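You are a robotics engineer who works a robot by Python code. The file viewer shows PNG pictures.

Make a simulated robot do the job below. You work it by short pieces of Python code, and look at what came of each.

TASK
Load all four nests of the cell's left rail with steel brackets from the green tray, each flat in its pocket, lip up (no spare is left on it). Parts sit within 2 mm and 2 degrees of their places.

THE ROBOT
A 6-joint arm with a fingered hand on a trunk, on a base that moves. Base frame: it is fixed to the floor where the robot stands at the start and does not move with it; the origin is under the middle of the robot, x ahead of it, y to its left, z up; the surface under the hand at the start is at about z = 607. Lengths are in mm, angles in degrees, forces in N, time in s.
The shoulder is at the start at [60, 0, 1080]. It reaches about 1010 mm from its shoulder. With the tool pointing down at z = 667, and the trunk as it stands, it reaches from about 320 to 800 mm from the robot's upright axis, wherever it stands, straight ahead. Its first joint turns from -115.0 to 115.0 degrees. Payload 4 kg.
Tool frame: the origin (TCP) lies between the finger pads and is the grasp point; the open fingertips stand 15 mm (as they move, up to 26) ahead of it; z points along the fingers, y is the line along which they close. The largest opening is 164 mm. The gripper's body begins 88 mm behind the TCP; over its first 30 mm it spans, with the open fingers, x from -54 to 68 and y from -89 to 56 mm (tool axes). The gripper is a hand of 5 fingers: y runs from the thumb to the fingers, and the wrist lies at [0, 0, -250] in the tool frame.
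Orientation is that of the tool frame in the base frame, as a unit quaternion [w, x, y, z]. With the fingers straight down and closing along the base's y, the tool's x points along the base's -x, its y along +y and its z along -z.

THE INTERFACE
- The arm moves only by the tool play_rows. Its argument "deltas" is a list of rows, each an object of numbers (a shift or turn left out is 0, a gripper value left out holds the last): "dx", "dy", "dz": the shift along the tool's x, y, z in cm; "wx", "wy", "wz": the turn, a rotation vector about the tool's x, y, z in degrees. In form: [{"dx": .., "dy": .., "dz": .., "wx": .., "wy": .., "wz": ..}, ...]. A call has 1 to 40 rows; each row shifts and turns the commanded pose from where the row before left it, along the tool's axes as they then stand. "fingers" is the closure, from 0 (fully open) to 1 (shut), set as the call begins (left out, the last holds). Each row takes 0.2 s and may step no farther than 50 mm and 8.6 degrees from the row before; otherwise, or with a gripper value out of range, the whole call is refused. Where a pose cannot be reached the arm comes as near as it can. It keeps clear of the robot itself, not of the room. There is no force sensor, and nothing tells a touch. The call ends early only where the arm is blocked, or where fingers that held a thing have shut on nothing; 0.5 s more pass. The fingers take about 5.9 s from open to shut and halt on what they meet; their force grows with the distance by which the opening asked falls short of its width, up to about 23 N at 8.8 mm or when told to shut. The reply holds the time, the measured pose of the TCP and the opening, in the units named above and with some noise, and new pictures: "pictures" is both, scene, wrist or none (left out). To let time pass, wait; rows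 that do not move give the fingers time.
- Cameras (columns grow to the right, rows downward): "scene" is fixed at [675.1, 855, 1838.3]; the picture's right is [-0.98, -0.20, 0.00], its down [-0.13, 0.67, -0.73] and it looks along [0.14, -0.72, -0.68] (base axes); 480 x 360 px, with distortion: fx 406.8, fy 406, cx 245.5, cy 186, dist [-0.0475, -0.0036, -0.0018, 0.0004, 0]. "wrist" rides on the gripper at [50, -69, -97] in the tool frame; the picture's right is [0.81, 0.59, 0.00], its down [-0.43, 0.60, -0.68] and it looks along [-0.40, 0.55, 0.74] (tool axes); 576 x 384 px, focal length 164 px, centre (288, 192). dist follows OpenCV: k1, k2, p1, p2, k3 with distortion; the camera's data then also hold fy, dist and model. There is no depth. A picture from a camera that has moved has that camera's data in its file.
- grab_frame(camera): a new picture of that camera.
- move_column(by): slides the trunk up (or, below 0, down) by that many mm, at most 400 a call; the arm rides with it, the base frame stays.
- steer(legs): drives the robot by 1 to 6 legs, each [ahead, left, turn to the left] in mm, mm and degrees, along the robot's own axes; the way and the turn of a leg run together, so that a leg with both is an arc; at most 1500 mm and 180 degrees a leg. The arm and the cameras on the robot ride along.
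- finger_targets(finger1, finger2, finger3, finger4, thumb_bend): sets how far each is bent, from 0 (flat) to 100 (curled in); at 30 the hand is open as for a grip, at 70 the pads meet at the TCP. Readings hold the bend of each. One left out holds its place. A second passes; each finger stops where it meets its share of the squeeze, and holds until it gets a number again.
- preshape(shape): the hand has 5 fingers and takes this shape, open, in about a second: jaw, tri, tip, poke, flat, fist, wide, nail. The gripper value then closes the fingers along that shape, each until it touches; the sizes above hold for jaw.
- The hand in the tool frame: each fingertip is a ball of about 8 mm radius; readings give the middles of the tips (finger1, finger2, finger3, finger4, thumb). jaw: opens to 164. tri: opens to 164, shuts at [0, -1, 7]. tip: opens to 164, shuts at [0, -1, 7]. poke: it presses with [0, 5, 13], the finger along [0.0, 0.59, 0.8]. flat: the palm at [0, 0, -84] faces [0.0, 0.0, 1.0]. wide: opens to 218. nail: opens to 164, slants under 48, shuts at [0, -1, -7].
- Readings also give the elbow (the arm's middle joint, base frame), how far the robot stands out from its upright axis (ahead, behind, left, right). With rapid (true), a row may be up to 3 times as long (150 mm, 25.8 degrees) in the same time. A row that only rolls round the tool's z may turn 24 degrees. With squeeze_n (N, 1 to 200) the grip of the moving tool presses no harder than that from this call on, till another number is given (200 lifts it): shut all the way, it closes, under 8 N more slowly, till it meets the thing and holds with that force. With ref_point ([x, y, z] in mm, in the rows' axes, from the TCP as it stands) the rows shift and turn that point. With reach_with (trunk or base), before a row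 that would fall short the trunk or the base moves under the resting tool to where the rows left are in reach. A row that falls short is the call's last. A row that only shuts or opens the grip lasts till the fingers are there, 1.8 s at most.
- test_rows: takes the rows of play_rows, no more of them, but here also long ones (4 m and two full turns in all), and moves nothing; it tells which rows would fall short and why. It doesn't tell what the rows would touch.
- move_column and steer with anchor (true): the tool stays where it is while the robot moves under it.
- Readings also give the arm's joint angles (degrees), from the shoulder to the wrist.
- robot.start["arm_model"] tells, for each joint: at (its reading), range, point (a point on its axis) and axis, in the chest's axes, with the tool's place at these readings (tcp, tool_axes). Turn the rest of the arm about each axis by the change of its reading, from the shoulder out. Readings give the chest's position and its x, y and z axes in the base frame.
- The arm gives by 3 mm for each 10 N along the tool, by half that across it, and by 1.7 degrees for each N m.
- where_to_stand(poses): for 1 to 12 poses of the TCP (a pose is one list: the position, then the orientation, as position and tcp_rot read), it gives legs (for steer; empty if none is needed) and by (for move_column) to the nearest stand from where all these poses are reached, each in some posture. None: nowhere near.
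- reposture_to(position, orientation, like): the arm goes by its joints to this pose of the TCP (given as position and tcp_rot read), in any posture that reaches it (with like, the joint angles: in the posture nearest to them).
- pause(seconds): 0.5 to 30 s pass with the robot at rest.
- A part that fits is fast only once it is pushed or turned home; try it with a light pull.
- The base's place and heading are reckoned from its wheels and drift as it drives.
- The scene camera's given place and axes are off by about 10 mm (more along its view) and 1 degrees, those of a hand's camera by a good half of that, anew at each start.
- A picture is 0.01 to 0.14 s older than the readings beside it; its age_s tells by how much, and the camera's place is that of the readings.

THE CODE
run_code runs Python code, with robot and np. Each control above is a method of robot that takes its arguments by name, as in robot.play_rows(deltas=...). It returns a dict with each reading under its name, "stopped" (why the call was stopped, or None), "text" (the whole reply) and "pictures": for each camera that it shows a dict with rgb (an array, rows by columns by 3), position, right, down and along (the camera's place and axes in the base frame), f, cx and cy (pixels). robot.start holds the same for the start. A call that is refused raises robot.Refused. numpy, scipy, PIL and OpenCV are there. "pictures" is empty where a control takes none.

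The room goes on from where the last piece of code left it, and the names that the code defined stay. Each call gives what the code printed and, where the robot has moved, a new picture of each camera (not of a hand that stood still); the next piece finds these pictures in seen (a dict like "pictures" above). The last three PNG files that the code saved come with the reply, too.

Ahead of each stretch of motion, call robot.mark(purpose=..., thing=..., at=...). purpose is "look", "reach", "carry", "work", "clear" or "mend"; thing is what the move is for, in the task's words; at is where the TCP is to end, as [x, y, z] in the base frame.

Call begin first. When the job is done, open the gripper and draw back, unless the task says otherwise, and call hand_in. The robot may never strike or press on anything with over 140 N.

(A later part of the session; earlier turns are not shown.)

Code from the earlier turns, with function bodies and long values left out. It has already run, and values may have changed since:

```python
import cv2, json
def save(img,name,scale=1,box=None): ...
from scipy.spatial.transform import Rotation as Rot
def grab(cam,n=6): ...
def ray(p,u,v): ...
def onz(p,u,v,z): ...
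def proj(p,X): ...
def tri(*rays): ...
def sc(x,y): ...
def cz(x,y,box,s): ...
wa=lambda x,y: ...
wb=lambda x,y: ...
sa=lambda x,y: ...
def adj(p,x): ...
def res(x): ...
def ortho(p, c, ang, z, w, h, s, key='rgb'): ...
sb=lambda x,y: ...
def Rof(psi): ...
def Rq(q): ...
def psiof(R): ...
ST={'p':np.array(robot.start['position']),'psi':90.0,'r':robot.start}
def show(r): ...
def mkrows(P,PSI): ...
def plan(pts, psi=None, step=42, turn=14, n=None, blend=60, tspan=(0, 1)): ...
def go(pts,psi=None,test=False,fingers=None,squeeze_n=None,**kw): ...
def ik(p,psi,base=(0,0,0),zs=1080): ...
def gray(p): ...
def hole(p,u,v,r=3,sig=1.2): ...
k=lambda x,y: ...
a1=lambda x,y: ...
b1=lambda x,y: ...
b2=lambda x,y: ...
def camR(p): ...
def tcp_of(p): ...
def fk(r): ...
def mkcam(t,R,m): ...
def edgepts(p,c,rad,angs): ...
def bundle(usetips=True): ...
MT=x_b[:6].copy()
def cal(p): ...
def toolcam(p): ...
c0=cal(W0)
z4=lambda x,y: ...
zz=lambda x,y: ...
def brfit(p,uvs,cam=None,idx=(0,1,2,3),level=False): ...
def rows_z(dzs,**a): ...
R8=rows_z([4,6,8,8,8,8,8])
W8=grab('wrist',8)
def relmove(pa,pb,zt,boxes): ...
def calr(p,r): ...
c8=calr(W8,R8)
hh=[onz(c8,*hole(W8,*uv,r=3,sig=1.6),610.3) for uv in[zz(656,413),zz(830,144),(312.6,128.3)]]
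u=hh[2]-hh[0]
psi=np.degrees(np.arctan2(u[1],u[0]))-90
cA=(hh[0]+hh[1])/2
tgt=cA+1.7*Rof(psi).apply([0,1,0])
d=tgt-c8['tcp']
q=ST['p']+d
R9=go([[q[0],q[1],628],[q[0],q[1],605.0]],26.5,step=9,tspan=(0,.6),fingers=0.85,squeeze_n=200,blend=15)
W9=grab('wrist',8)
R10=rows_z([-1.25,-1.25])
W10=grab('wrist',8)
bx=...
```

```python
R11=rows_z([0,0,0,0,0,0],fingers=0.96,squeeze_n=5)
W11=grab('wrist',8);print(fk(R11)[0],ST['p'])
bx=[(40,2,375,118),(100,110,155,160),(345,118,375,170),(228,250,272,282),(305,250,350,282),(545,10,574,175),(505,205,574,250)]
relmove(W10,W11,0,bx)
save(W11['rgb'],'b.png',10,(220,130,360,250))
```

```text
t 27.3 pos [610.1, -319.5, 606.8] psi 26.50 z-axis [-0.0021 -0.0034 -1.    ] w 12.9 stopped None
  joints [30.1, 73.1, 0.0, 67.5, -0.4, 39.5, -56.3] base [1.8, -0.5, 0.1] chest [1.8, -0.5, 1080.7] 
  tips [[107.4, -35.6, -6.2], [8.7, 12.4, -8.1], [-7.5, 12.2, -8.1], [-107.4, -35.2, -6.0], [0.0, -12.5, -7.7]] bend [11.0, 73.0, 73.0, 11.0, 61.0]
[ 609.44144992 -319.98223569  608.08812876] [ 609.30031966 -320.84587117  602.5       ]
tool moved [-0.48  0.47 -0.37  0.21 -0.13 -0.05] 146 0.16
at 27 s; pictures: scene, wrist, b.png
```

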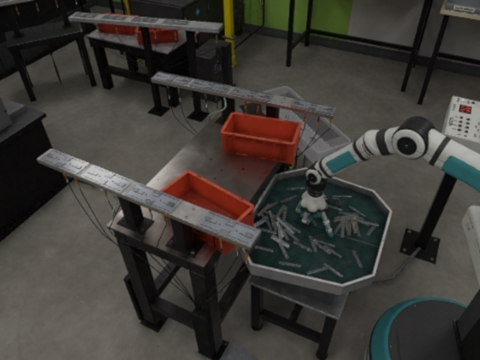

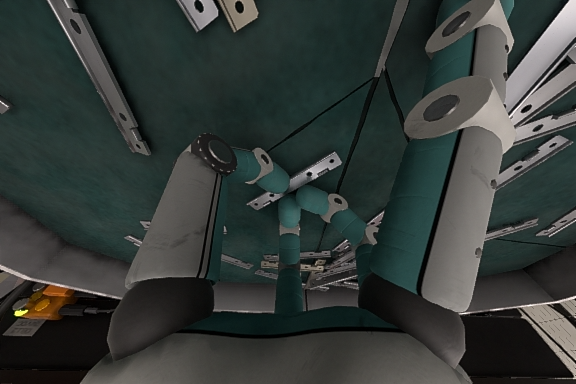

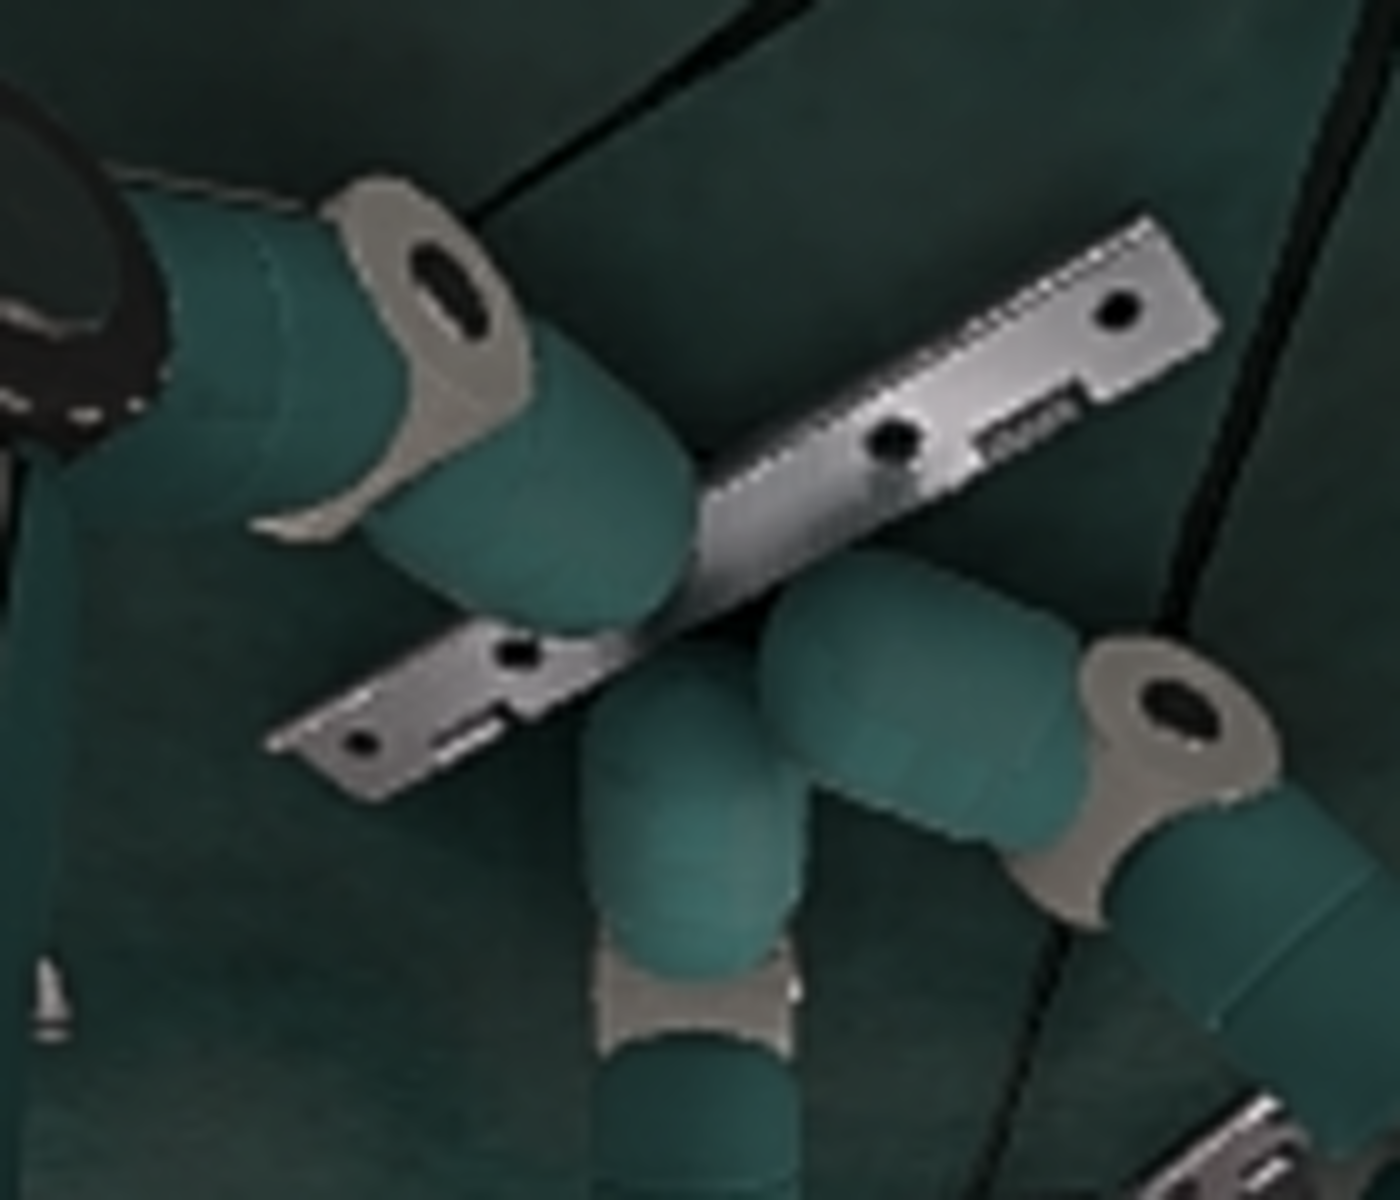

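```python
brfit(W11,[zz(362,742),zz(518,653),zz(892,441),zz(1118,311)],level=True)
robot.mark(purpose='carry',thing='steel bracket to the first nest of the left rail',at=[873,41,905])
R12=rows_z([2,3,4,6,8,8])
W12=grab('wrist',8)
save(W12['rgb'],'b.png',10,(220,130,360,250))
```

```text
bracket in tool: centre [ 1.24 -0.92 -2.05] yaw,pitch [-0.41 -0.  ] res 0.72
t 29.0 pos [607.6, -318.3, 634.5] psi 26.40 z-axis [-0.0034  0.0021 -1.    ] w 11.7 stopped None
  joints [30.3, 69.0, 0.0, 70.9, 0.0, 40.2, -56.7] base [1.8, -0.5, 0.1] chest [2.1, -0.8, 1079.6] 
  tips [[92.8, -30.0, 2.9], [7.6, 11.0, -7.7], [-7.0, 11.3, -8.3], [-95.5, -30.9, 0.9], [0.0, -12.5, -7.7]] bend [23.0, 73.0, 73.0, 21.0, 61.0]
at 29 s; pictures: scene, wrist, b.png
```

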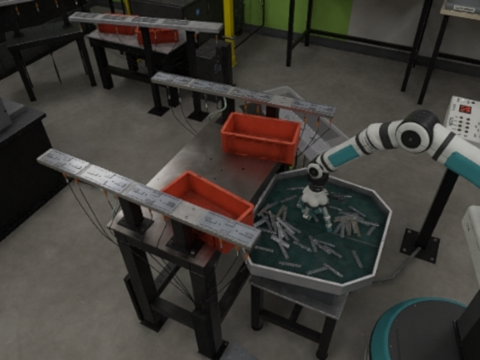

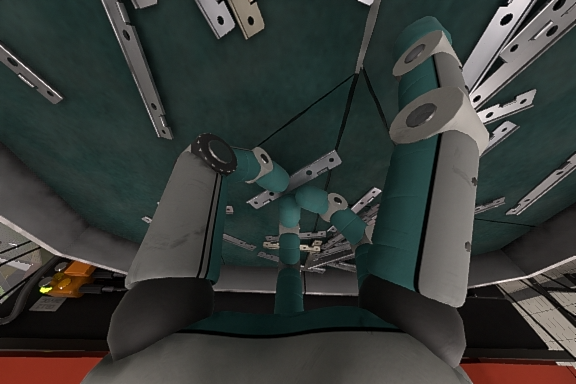

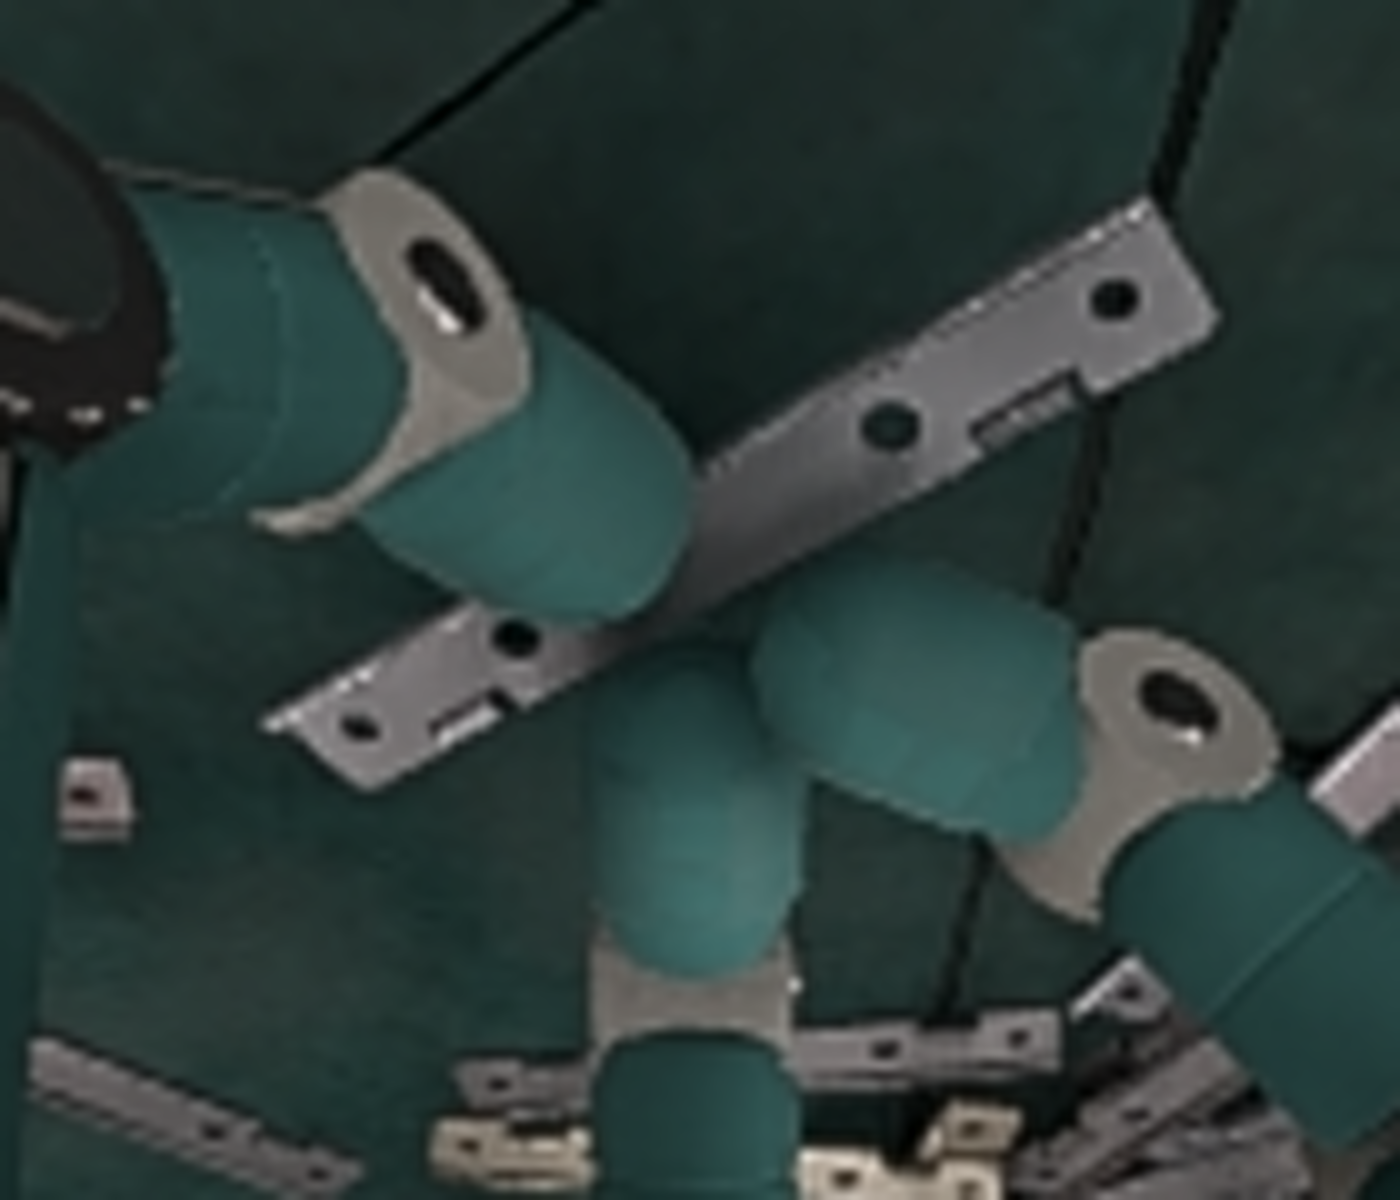

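```python
uvh=[zz(360,727),zz(516,638),zz(890,426),zz(1114,299)]
brfit(W12,uvh,level=True)
R13=rows_z([2,2,2],squeeze_n=10)
W13=grab('wrist',8)
brfit(W13,uvh,level=True)
save(W13['rgb'],'b.png',10,(220,130,360,250))
```

```text
bracket in tool: centre [ 1.29 -1.26 -0.67] yaw,pitch [-0.06 -0.  ] res 0.38
t 30.1 pos [608.9, -318.6, 640.1] psi 26.40 z-axis [-0.0034  0.0021 -1.    ] w 11.4 stopped None
  joints [30.3, 68.2, 0.0, 71.4, 0.0, 40.4, -56.7] base [1.8, -0.5, 0.1] chest [2.1, -0.9, 1079.6] 
  tips [[89.9, -29.8, 5.1], [7.6, 11.0, -7.7], [-7.0, 11.3, -8.3], [-89.8, -29.2, 4.1], [0.0, -12.5, -7.7]] bend [27.0, 73.0, 73.0, 27.0, 61.0]
bracket in tool: centre [ 1.34 -1.56 -0.9 ] yaw,pitch [-0.17 -0.  ] res 0.31
at 30 s; pictures: scene, wrist, b.png
```

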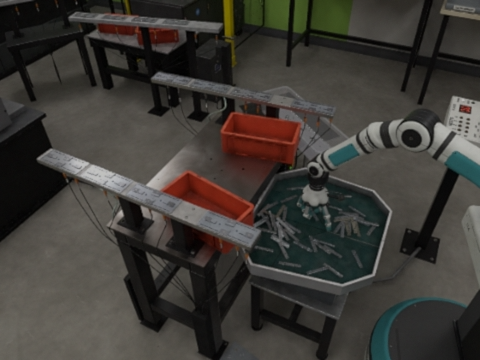

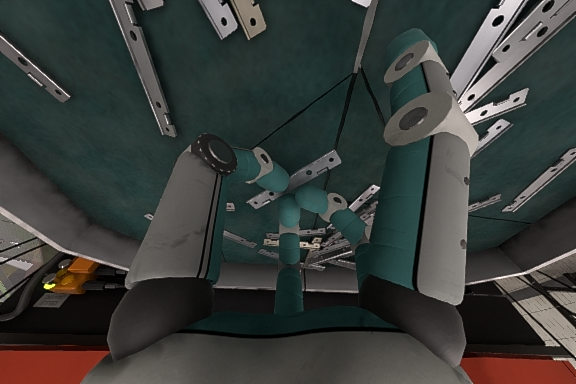

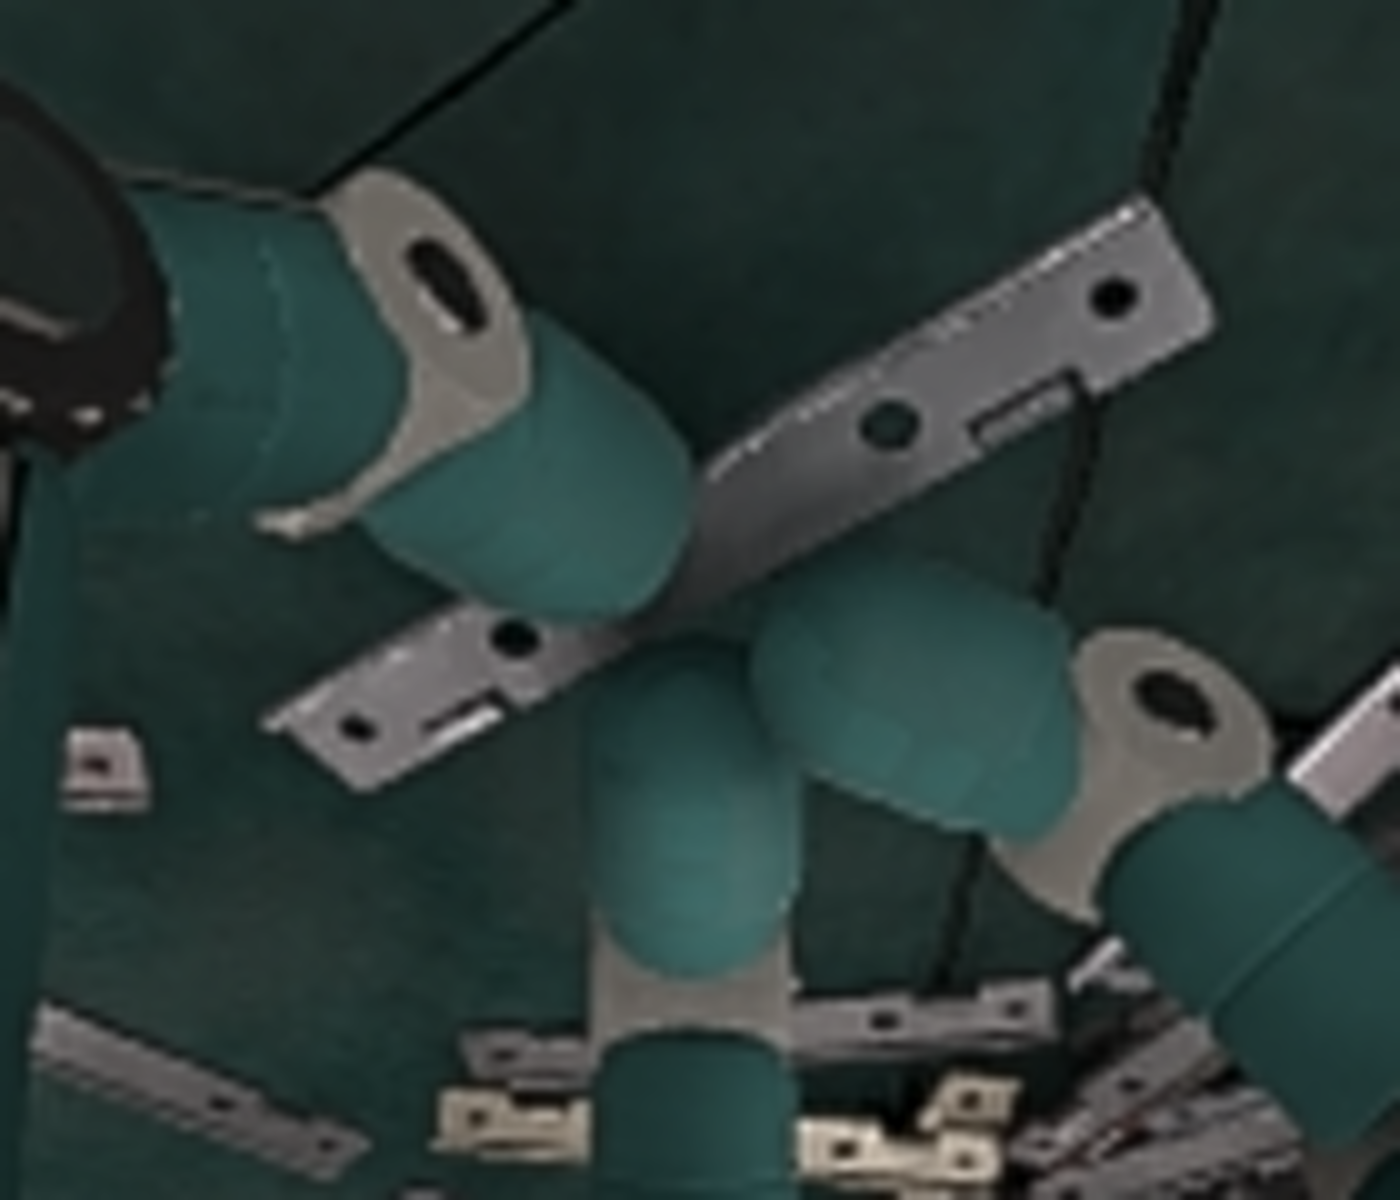

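```python
R14=robot.finger_targets(finger1=0,finger4=0);show(R14);print(R14['text'])
W14=grab('wrist',8)
brfit(W14,uvh,level=True)
save(W14['rgb'],'b.png',10,(220,130,360,250))
```

```text
t 31.0 pos [608.9, -318.5, 640.1] psi 26.40 z-axis [-0.0034  0.0021 -1.    ] w 89.0 stopped None
  joints [30.3, 68.3, 0.0, 71.4, 0.0, 40.4, -56.7] base [1.8, -0.5, 0.1] chest [2.1, -0.9, 1079.6] 
  tips [[102.1, -32.2, -2.5], [7.6, 11.0, -7.7], [-7.0, 11.3, -8.3], [-103.7, -34.2, -4.3], [0.0, -12.5, -7.7]] bend [16.0, 73.0, 73.0, 15.0, 61.0]
t: 31.0
position: [608.9, -318.5, 640.1]
tcp_rot: [-0.002, 0.527, 0.85, 0.0]
grip_width: 89.0
shape: fingers
bend: [16.0, 73.0, 73.0, 15.0, 61.0]
fingertips: [[102.1, -32.2, -2.5], [7.6, 11.0, -7.7], [-7.0, 11.3, -8.3], [-103.7, -34.2, -4.3], [0.0, -12.5, -7.7]]
joint angles: [30.3, 68.3, 0.0, 71.4, 0.0, 40.4, -56.7]
elbow: [353.6, -170.7, 1176.0]
trunk travel left (down, up): [-608.0, 382.0]
robot x, y, heading: [1.8, -0.5, 0.1]
stands out: [678.0, 308.0, 308.0, 439.0]
chest position: [2.1, -0.9, 1079.6]
chest axes: [[1.0, 0.0, -0.002], [0.0, 1.0, 0.0005], [0.002, -0.0005, 1.0]]
bracket in tool: centre [ 1.33 -1.54 -0.86] yaw,pitch [-0.22 -0.  ] res 0.28
at 31 s; pictures: scene, wrist, b.png
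```

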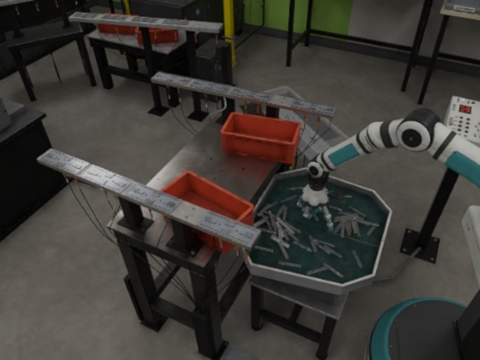

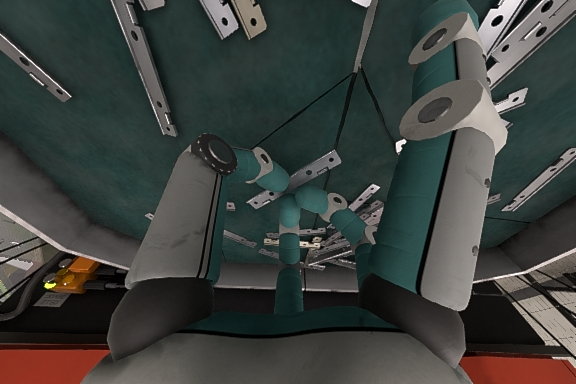

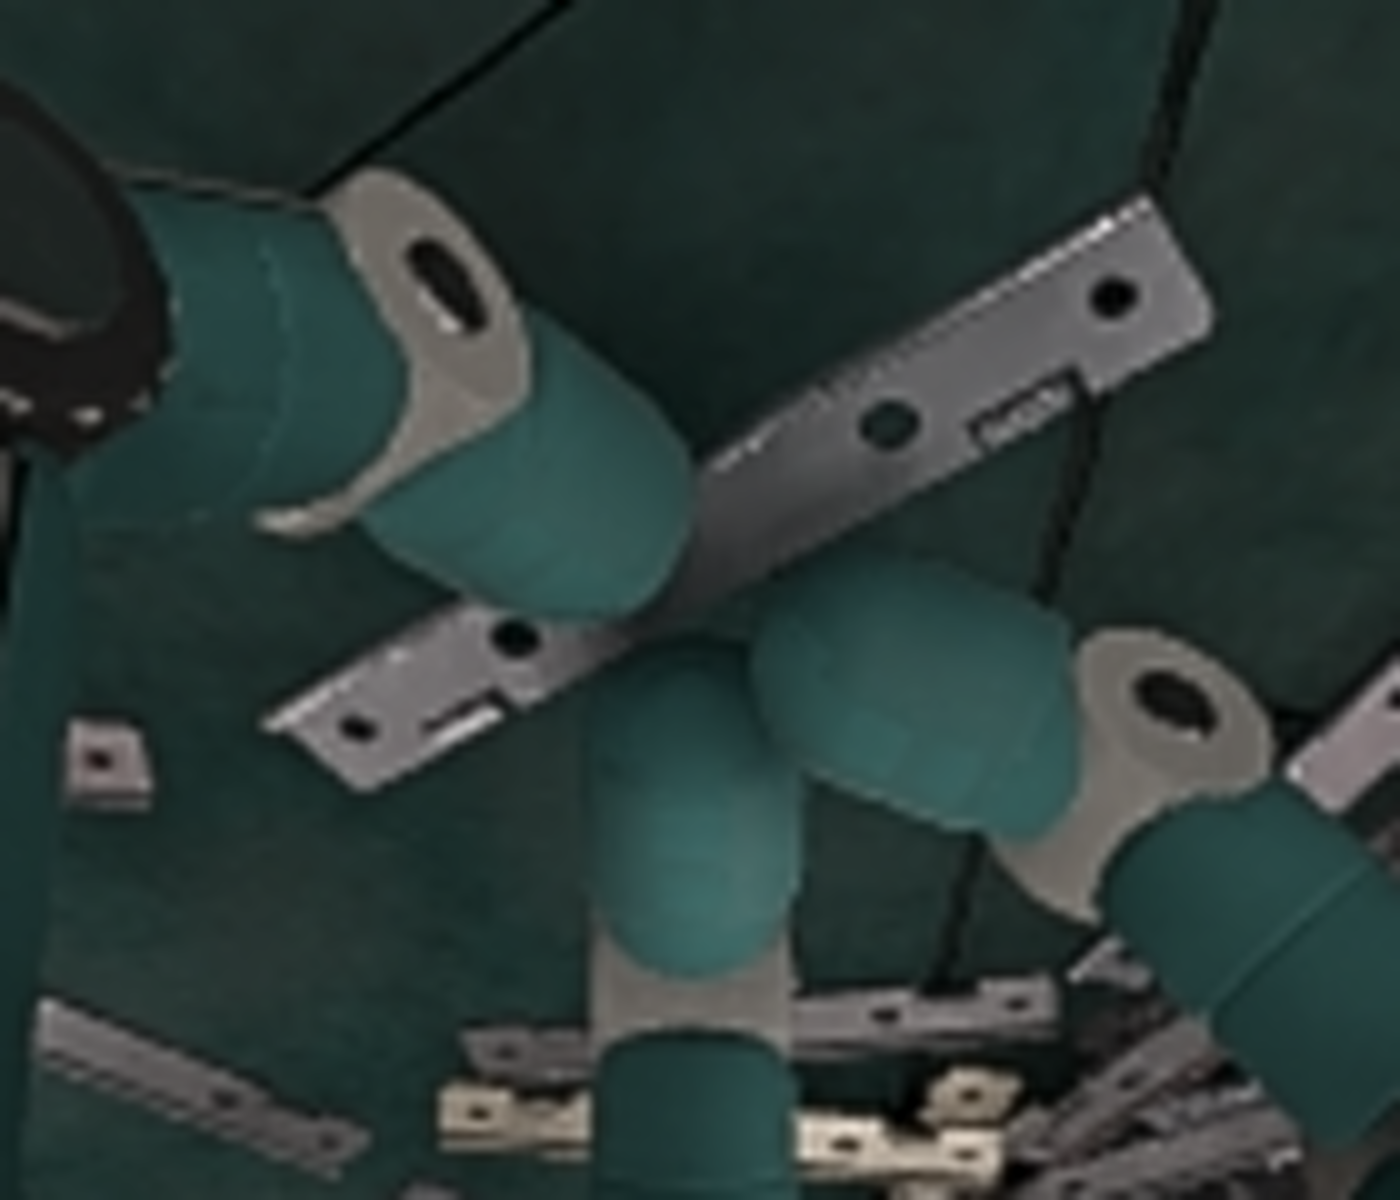

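```python
print(ik([633,164,962],108))
go([[612,-290,900],[633,164,962]],108,test=True,blend=220)
robot.mark(purpose='carry',thing='steel bracket to the first nest of the left rail',at=[873,41,905])
R15=go([[612,-290,930],[633,164,962]],108,blend=220)
W15=grab('wrist',8)
brfit(W15,uvh,level=True)
save(W15['rgb'],'b.png',2.5)
```

```text
(array([-16.,  32.,  85.,  63., -92.]), 597)
19 every row is in reach
fingertips at the last pose, as now bent (base frame): [[545.0, 102.0, 965.0], [621.0, 173.0, 971.0], [636.0, 178.0, 971.0], [742.0, 165.0, 967.0], [636.0, 153.0, 971.0]]
t 36.0 pos [631.8, 165.3, 962.7] psi 107.95 z-axis [ 0.0017  0.0023 -1.    ] w 91.5 stopped None
  joints [-15.9, 30.8, 0.0, 86.3, 0.2, 62.7, -92.2] base [1.8, -0.5, 0.1] chest [1.4, 1.3, 1079.8] 
  tips [[103.9, -34.0, -3.5], [7.6, 11.0, -7.7], [-7.0, 11.3, -8.3], [-106.6, -34.3, -5.4], [0.0, -12.5, -7.7]] bend [14.0, 73.0, 73.0, 13.0, 61.0]
bracket in tool: centre [-88.02  36.37  81.23] yaw,pitch [-1.118e+02 -4.000e-02] res 66.01
at 36 s; pictures: scene, wrist, b.png
```

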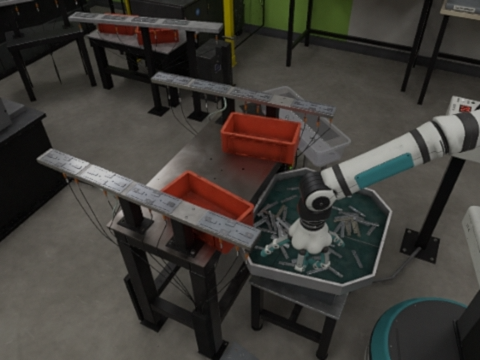

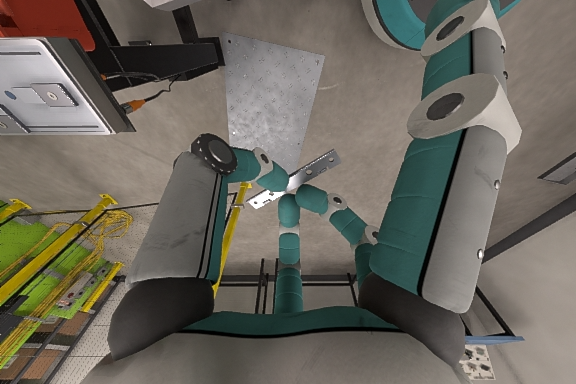

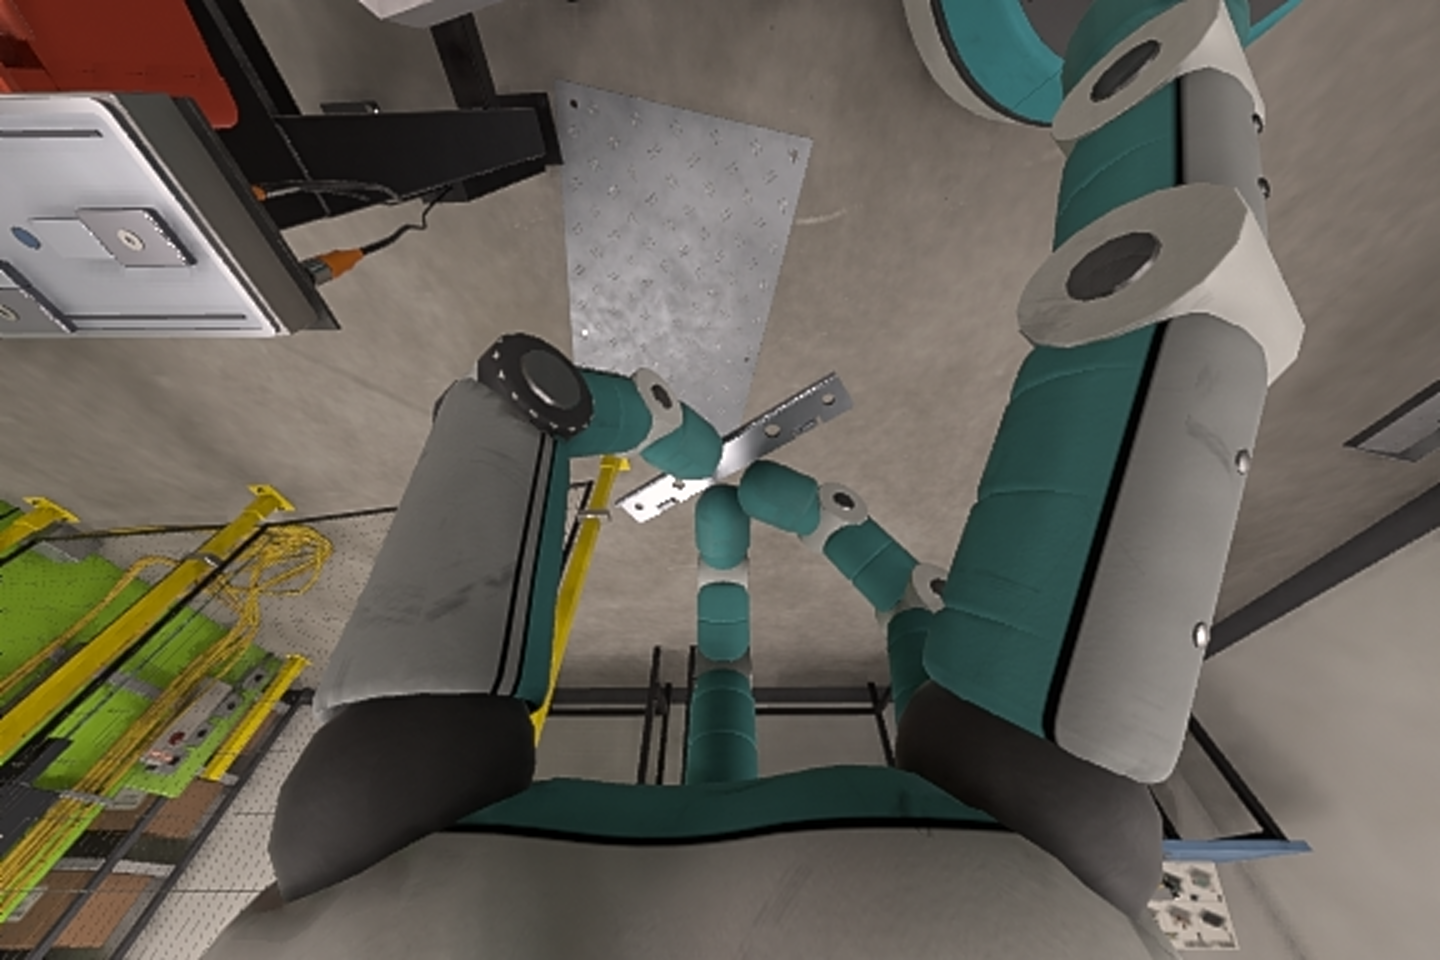

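```python
c15=calr(W15,R15)
save(W15['rgb'],'a.png',11,(0,30,135,140))
a=ortho(c15,(1000,400),0,0,2000,1400,.7)
for x in range(0,2001,200):
    for y in range(-200,1101,200):
        q=(int(700+(x-1000)*.7),int(490-(y-400)*.7));cv2.circle(a,q,2,(255,255,0),-1);cv2.putText(a,f'{x},{y}',q,0,.35,(255,255,0))
save(a,'b.png')
print(tri(ray(c15,*k(117,95)),ray(c0,*wb(875,240))),tri(ray(c15,*k(289,334)),ray(c0,*wb(995,403))))
save(ortho(c15,(873,41),-17.1,901,220,100,6),'c.png')
```

```text
(array([768.862677  ,  28.3998536 , 900.68324824]), [0.49237138852613016, 0.4923713885260066]) (array([789.13649978,  94.83625599, 904.09184086]), [0.40934662174554054, 0.4093466217453111])
at 36 s; pictures: a.png, b.png, c.png
```

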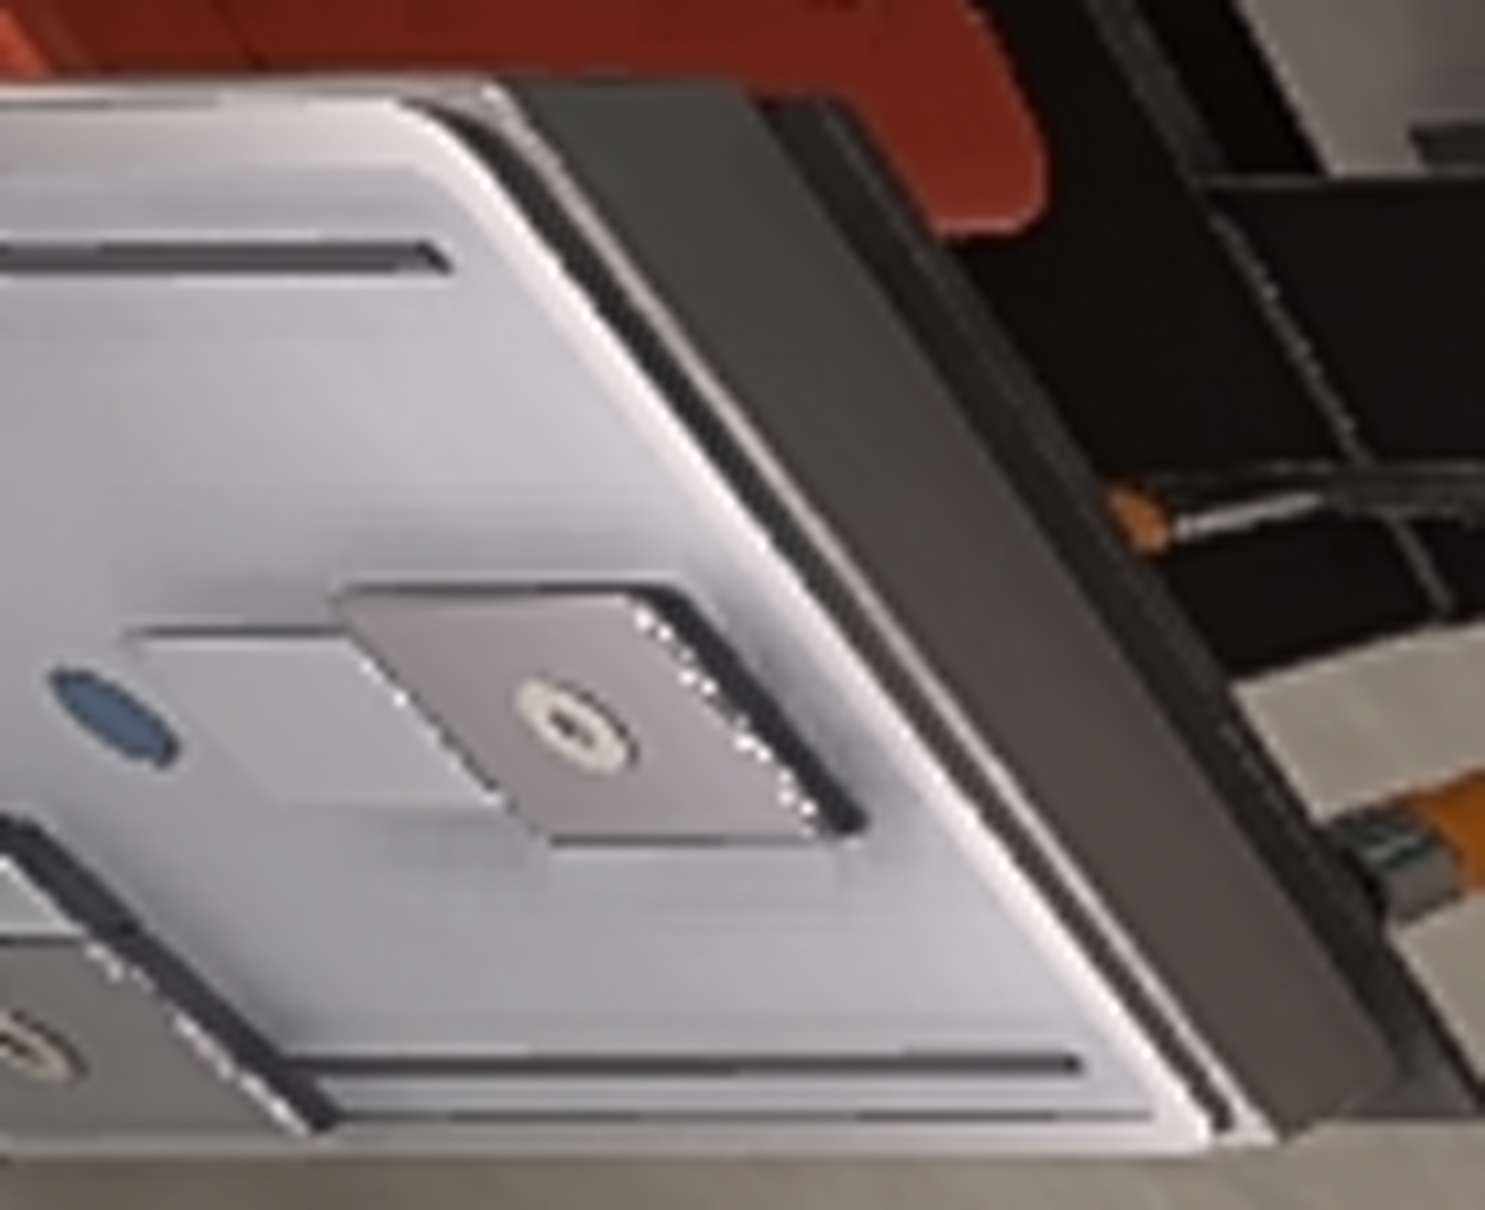

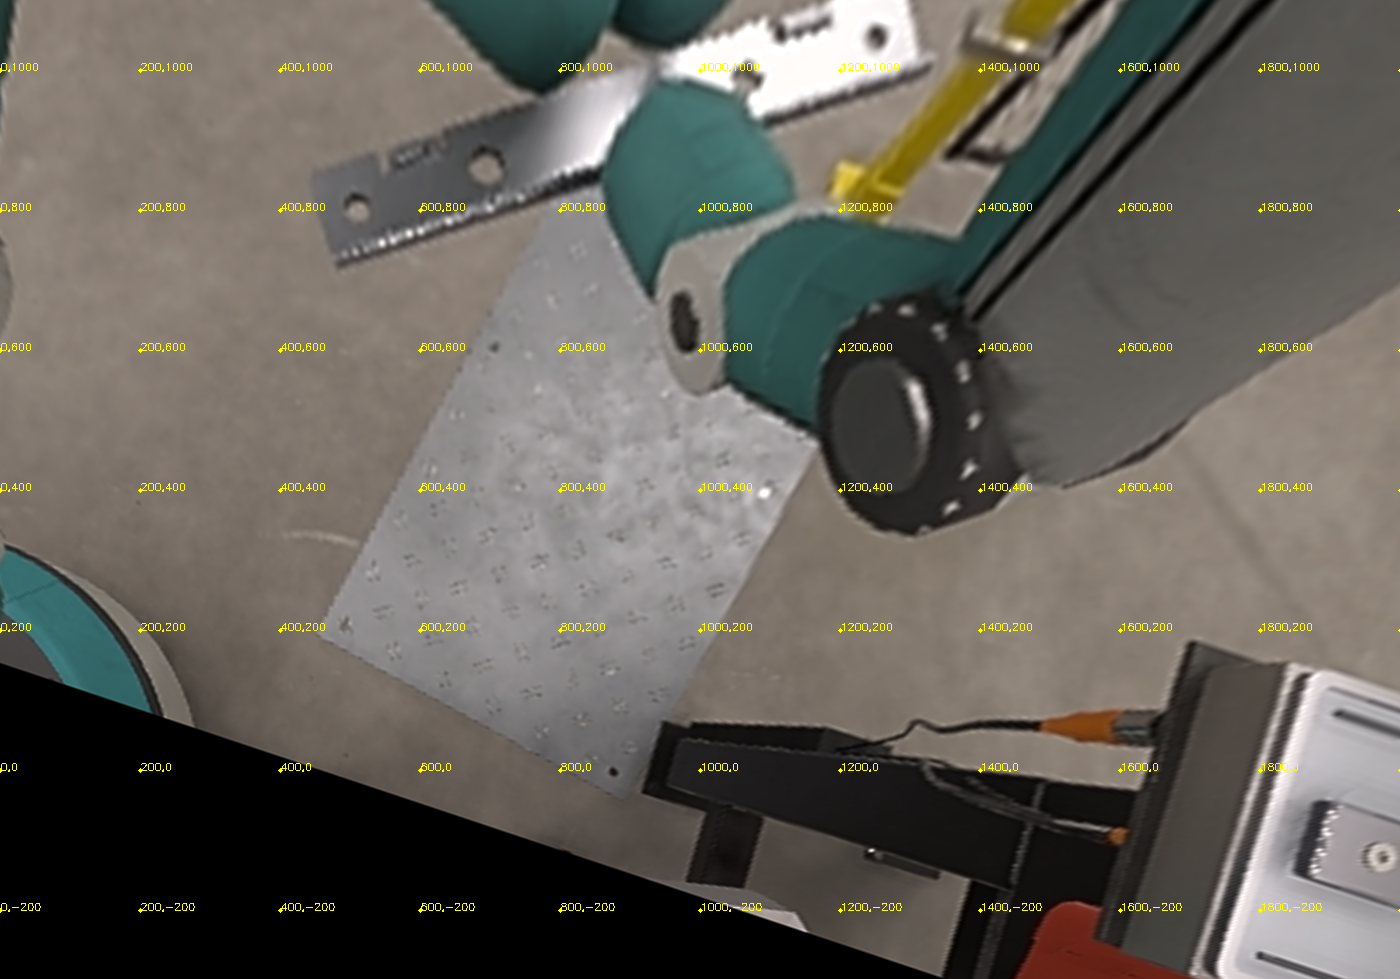

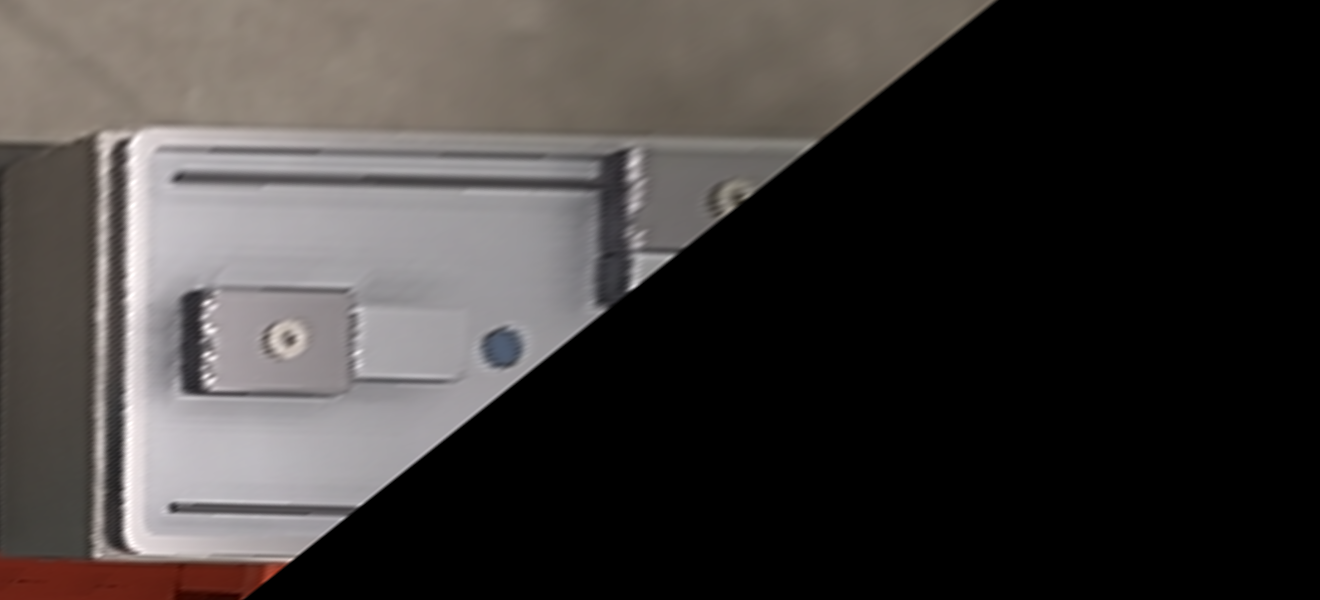

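```python
def leg(b0,b1):
    th=np.radians(b1[2]-b0[2]);a=-np.radians(b0[2])-th/2;d=np.array(b1[:2])-b0[:2]
    v=np.array([[np.cos(a),-np.sin(a)],[np.sin(a),np.cos(a)]])@d/np.sinc(th/2/np.pi)
    return [float(v[0]),float(v[1]),float(np.degrees(th))]
def drive(*bs):
    b0=ST['r']['robot x, y, heading'];L=[];b=b0
    for n in bs:L.append(leg(b,n));b=n
    print(np.round(L,1));r=robot.steer(legs=L);b1=r['robot x, y, heading'];a=np.radians(b1[2]-b0[2])
    ST['p']=np.r_[np.array(b1[:2])+np.array([[np.cos(a),-np.sin(a)],[np.sin(a),np.cos(a)]])@(ST['p'][:2]-b0[:2]),ST['p'][2]];ST['psi']+=b1[2]-b0[2]
    show(r);print('cmd',ST['p'].round(1),ST['psi']);return r
R16=drive((260,260,-35))
W16=grab('wrist',12);c16=calr(W16,R16)
save(W16['rgb'],'a.png',6,(190,60,410,240))
save(ortho(c16,(873,32),-17.5,902,220,100,6),'c.png')
```

```text
[[170.9 331.1 -35.1]]
t 38.7 pos [874.0, 40.7, 962.4] psi 74.13 z-axis [ 0.0023  0.0017 -1.    ] w 91.5 stopped None
  joints [-16.0, 30.8, 0.0, 86.3, 0.1, 62.7, -92.1] base [253.9, 252.4, -34.0] chest [258.7, 255.2, 1080.0] 
  tips [[103.9, -34.0, -3.5], [7.6, 11.0, -7.7], [-7.0, 11.3, -8.3], [-106.6, -34.3, -5.4], [0.0, -12.5, -7.7]] bend [14.0, 73.0, 73.0, 13.0, 61.0]
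cmd [868.8  34.7 962. ] 73.9
at 39 s; pictures: scene, wrist, a.png, c.png
```

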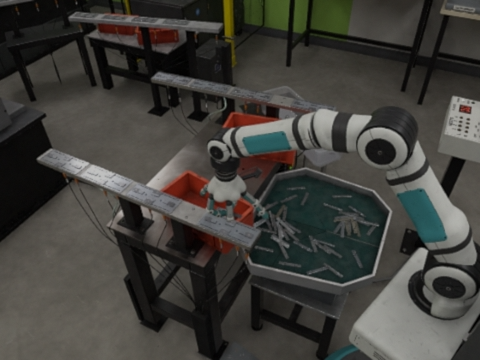

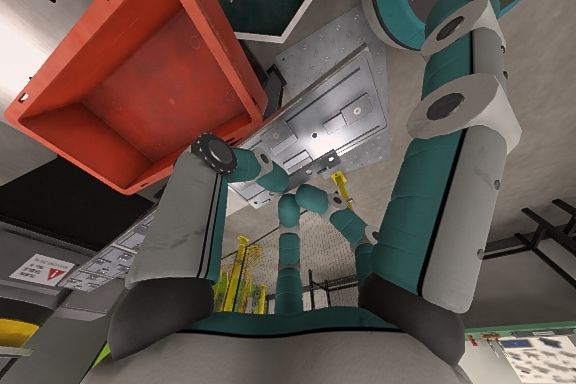

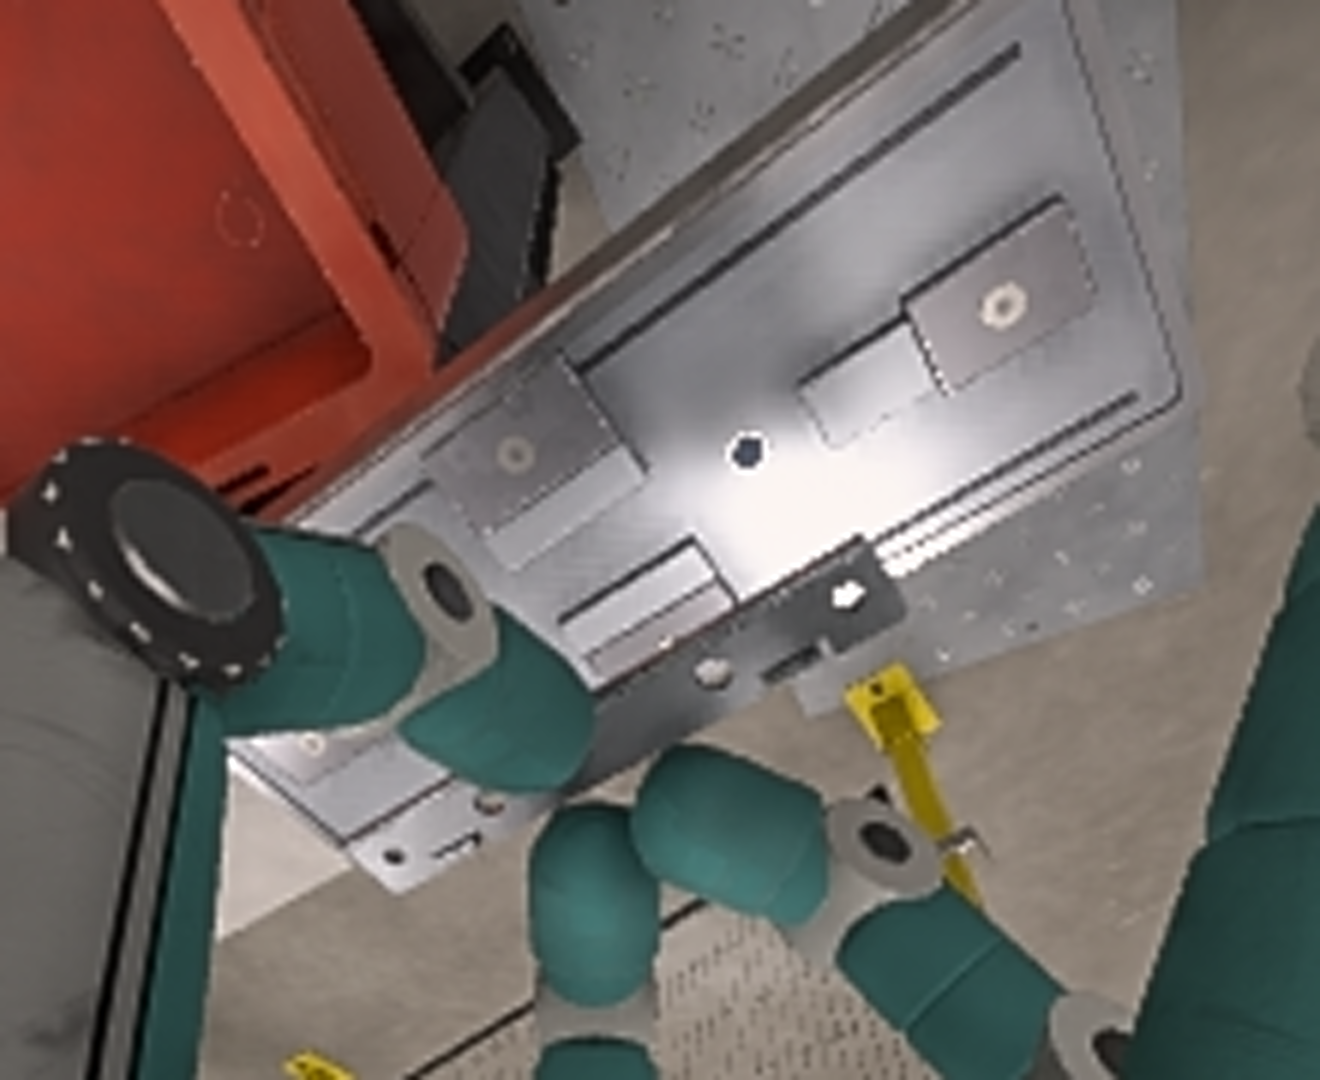

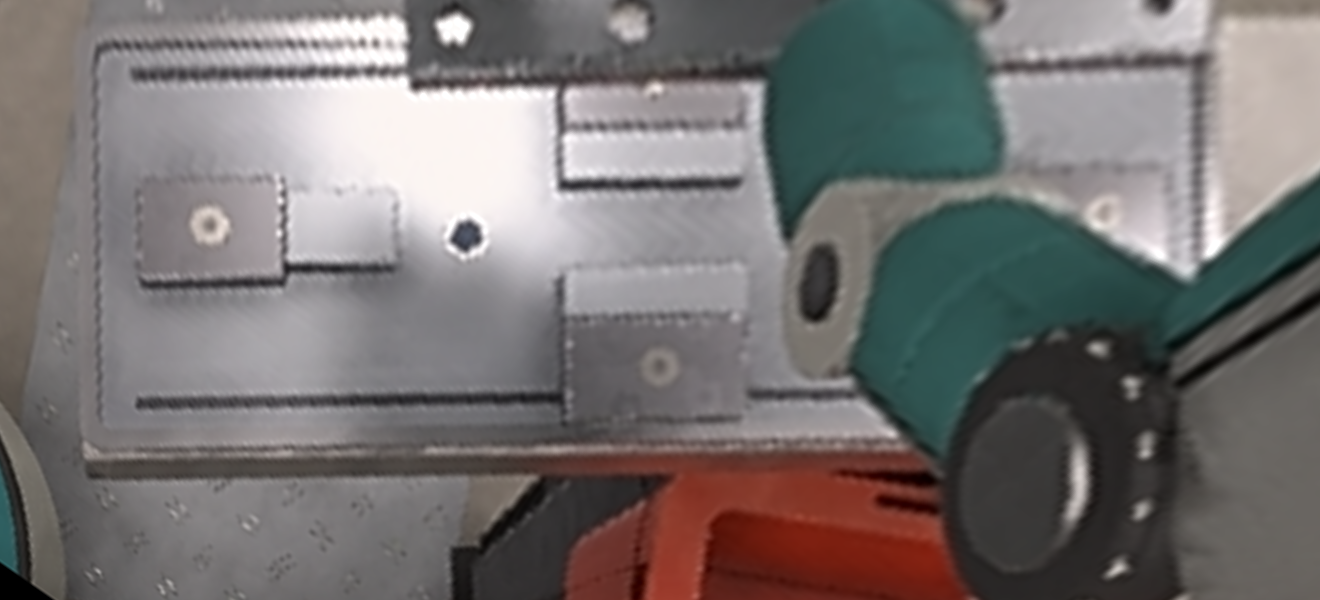

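```python
def o2w(x,y,c,ang,w,h,s,z):
    a=np.radians(ang);return np.r_[np.array(c[:2])+(x-w*s/2)/s*np.array([np.cos(a),np.sin(a)])+(h*s/2-y)/s*np.array([-np.sin(a),np.cos(a)]),z]
def rez(cam,X,z): return cam['position']+(X-cam['position'])*(z-cam['position'][2])/(X[2]-cam['position'][2])
g=lambda x,y:rez(c16,o2w(x,y,(873,32),-17.5,220,100,6,902),906.5)
nc=(g(564,180)+g(741,177)+g(566,267)+g(743,263))/4;u=g(1105,211)-g(210,225);ang=np.degrees(np.arctan2(u[1],u[0]));print(nc,ang,np.linalg.norm(u),c16['tcp'],psiof(c16['R']))
ST['p']=np.r_[c16['tcp'][:2],962.];ST['psi']=psiof(c16['R'])
psi=ang+90;tgt=nc-Rof(psi).apply([1.3,-1.5,0]);print(tgt)
robot.mark(purpose='carry',thing='steel bracket into the first nest of the left rail',at=[float(tgt[0]),float(tgt[1]),906])
R17=go([[tgt[0],tgt[1],922]],psi,step=12)
W17=grab('wrist',12);c17=calr(W17,R17)
def tortho(p,z,w=180,h=60,s=8,gain=1,c=(0,0),key='f32'):
    # view in the tool frame: right = +x, down = +y
    W,H=int(w*s),int(h*s);U,V=np.meshgrid((np.arange(W)-W/2)/s+c[0],(np.arange(H)-H/2)/s+c[1])
    uv=proj(toolcam(p),np.c_[U.ravel(),V.ravel(),np.full(W*H,z)]).reshape(H,W,2).astype(np.float32)
    return np.clip(cv2.remap(p[key],uv[...,0],uv[...,1],cv2.INTER_CUBIC)*gain,0,255).astype(np.uint8)
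save(W17['rgb'],'a.png',7,(210,90,410,240))
save(np.vstack([tortho(W16,c16['tcp'][2]-906.5,h=70),tortho(W17,c17['tcp'][2]-906.5,h=70)]),'c.png');print(c17['tcp'])
```

```text
[873.92371747  43.18767608 906.5       ] -16.603826258729693 144.98568583612624 [872.09507997  40.15600704 962.82513125] 74.17369827776182
[875.59814055  44.25365325 906.5       ]
t 40.4 pos [876.9, 44.4, 922.0] psi 73.67 z-axis [-2.e-03  3.e-04 -1.e+00] w 91.5 stopped None
  joints [-16.5, 34.0, 0.0, 87.4, 0.1, 58.5, -91.1] base [253.9, 252.4, -34.0] chest [258.7, 255.2, 1080.0] 
  tips [[103.9, -34.0, -3.5], [7.6, 11.0, -7.7], [-7.0, 11.3, -8.3], [-106.6, -34.3, -5.4], [0.0, -12.5, -7.7]] bend [14.0, 73.0, 73.0, 13.0, 61.0]
[875.89696568  44.37475573 922.60177138]
at 40 s; pictures: scene, wrist, a.png, c.png
```

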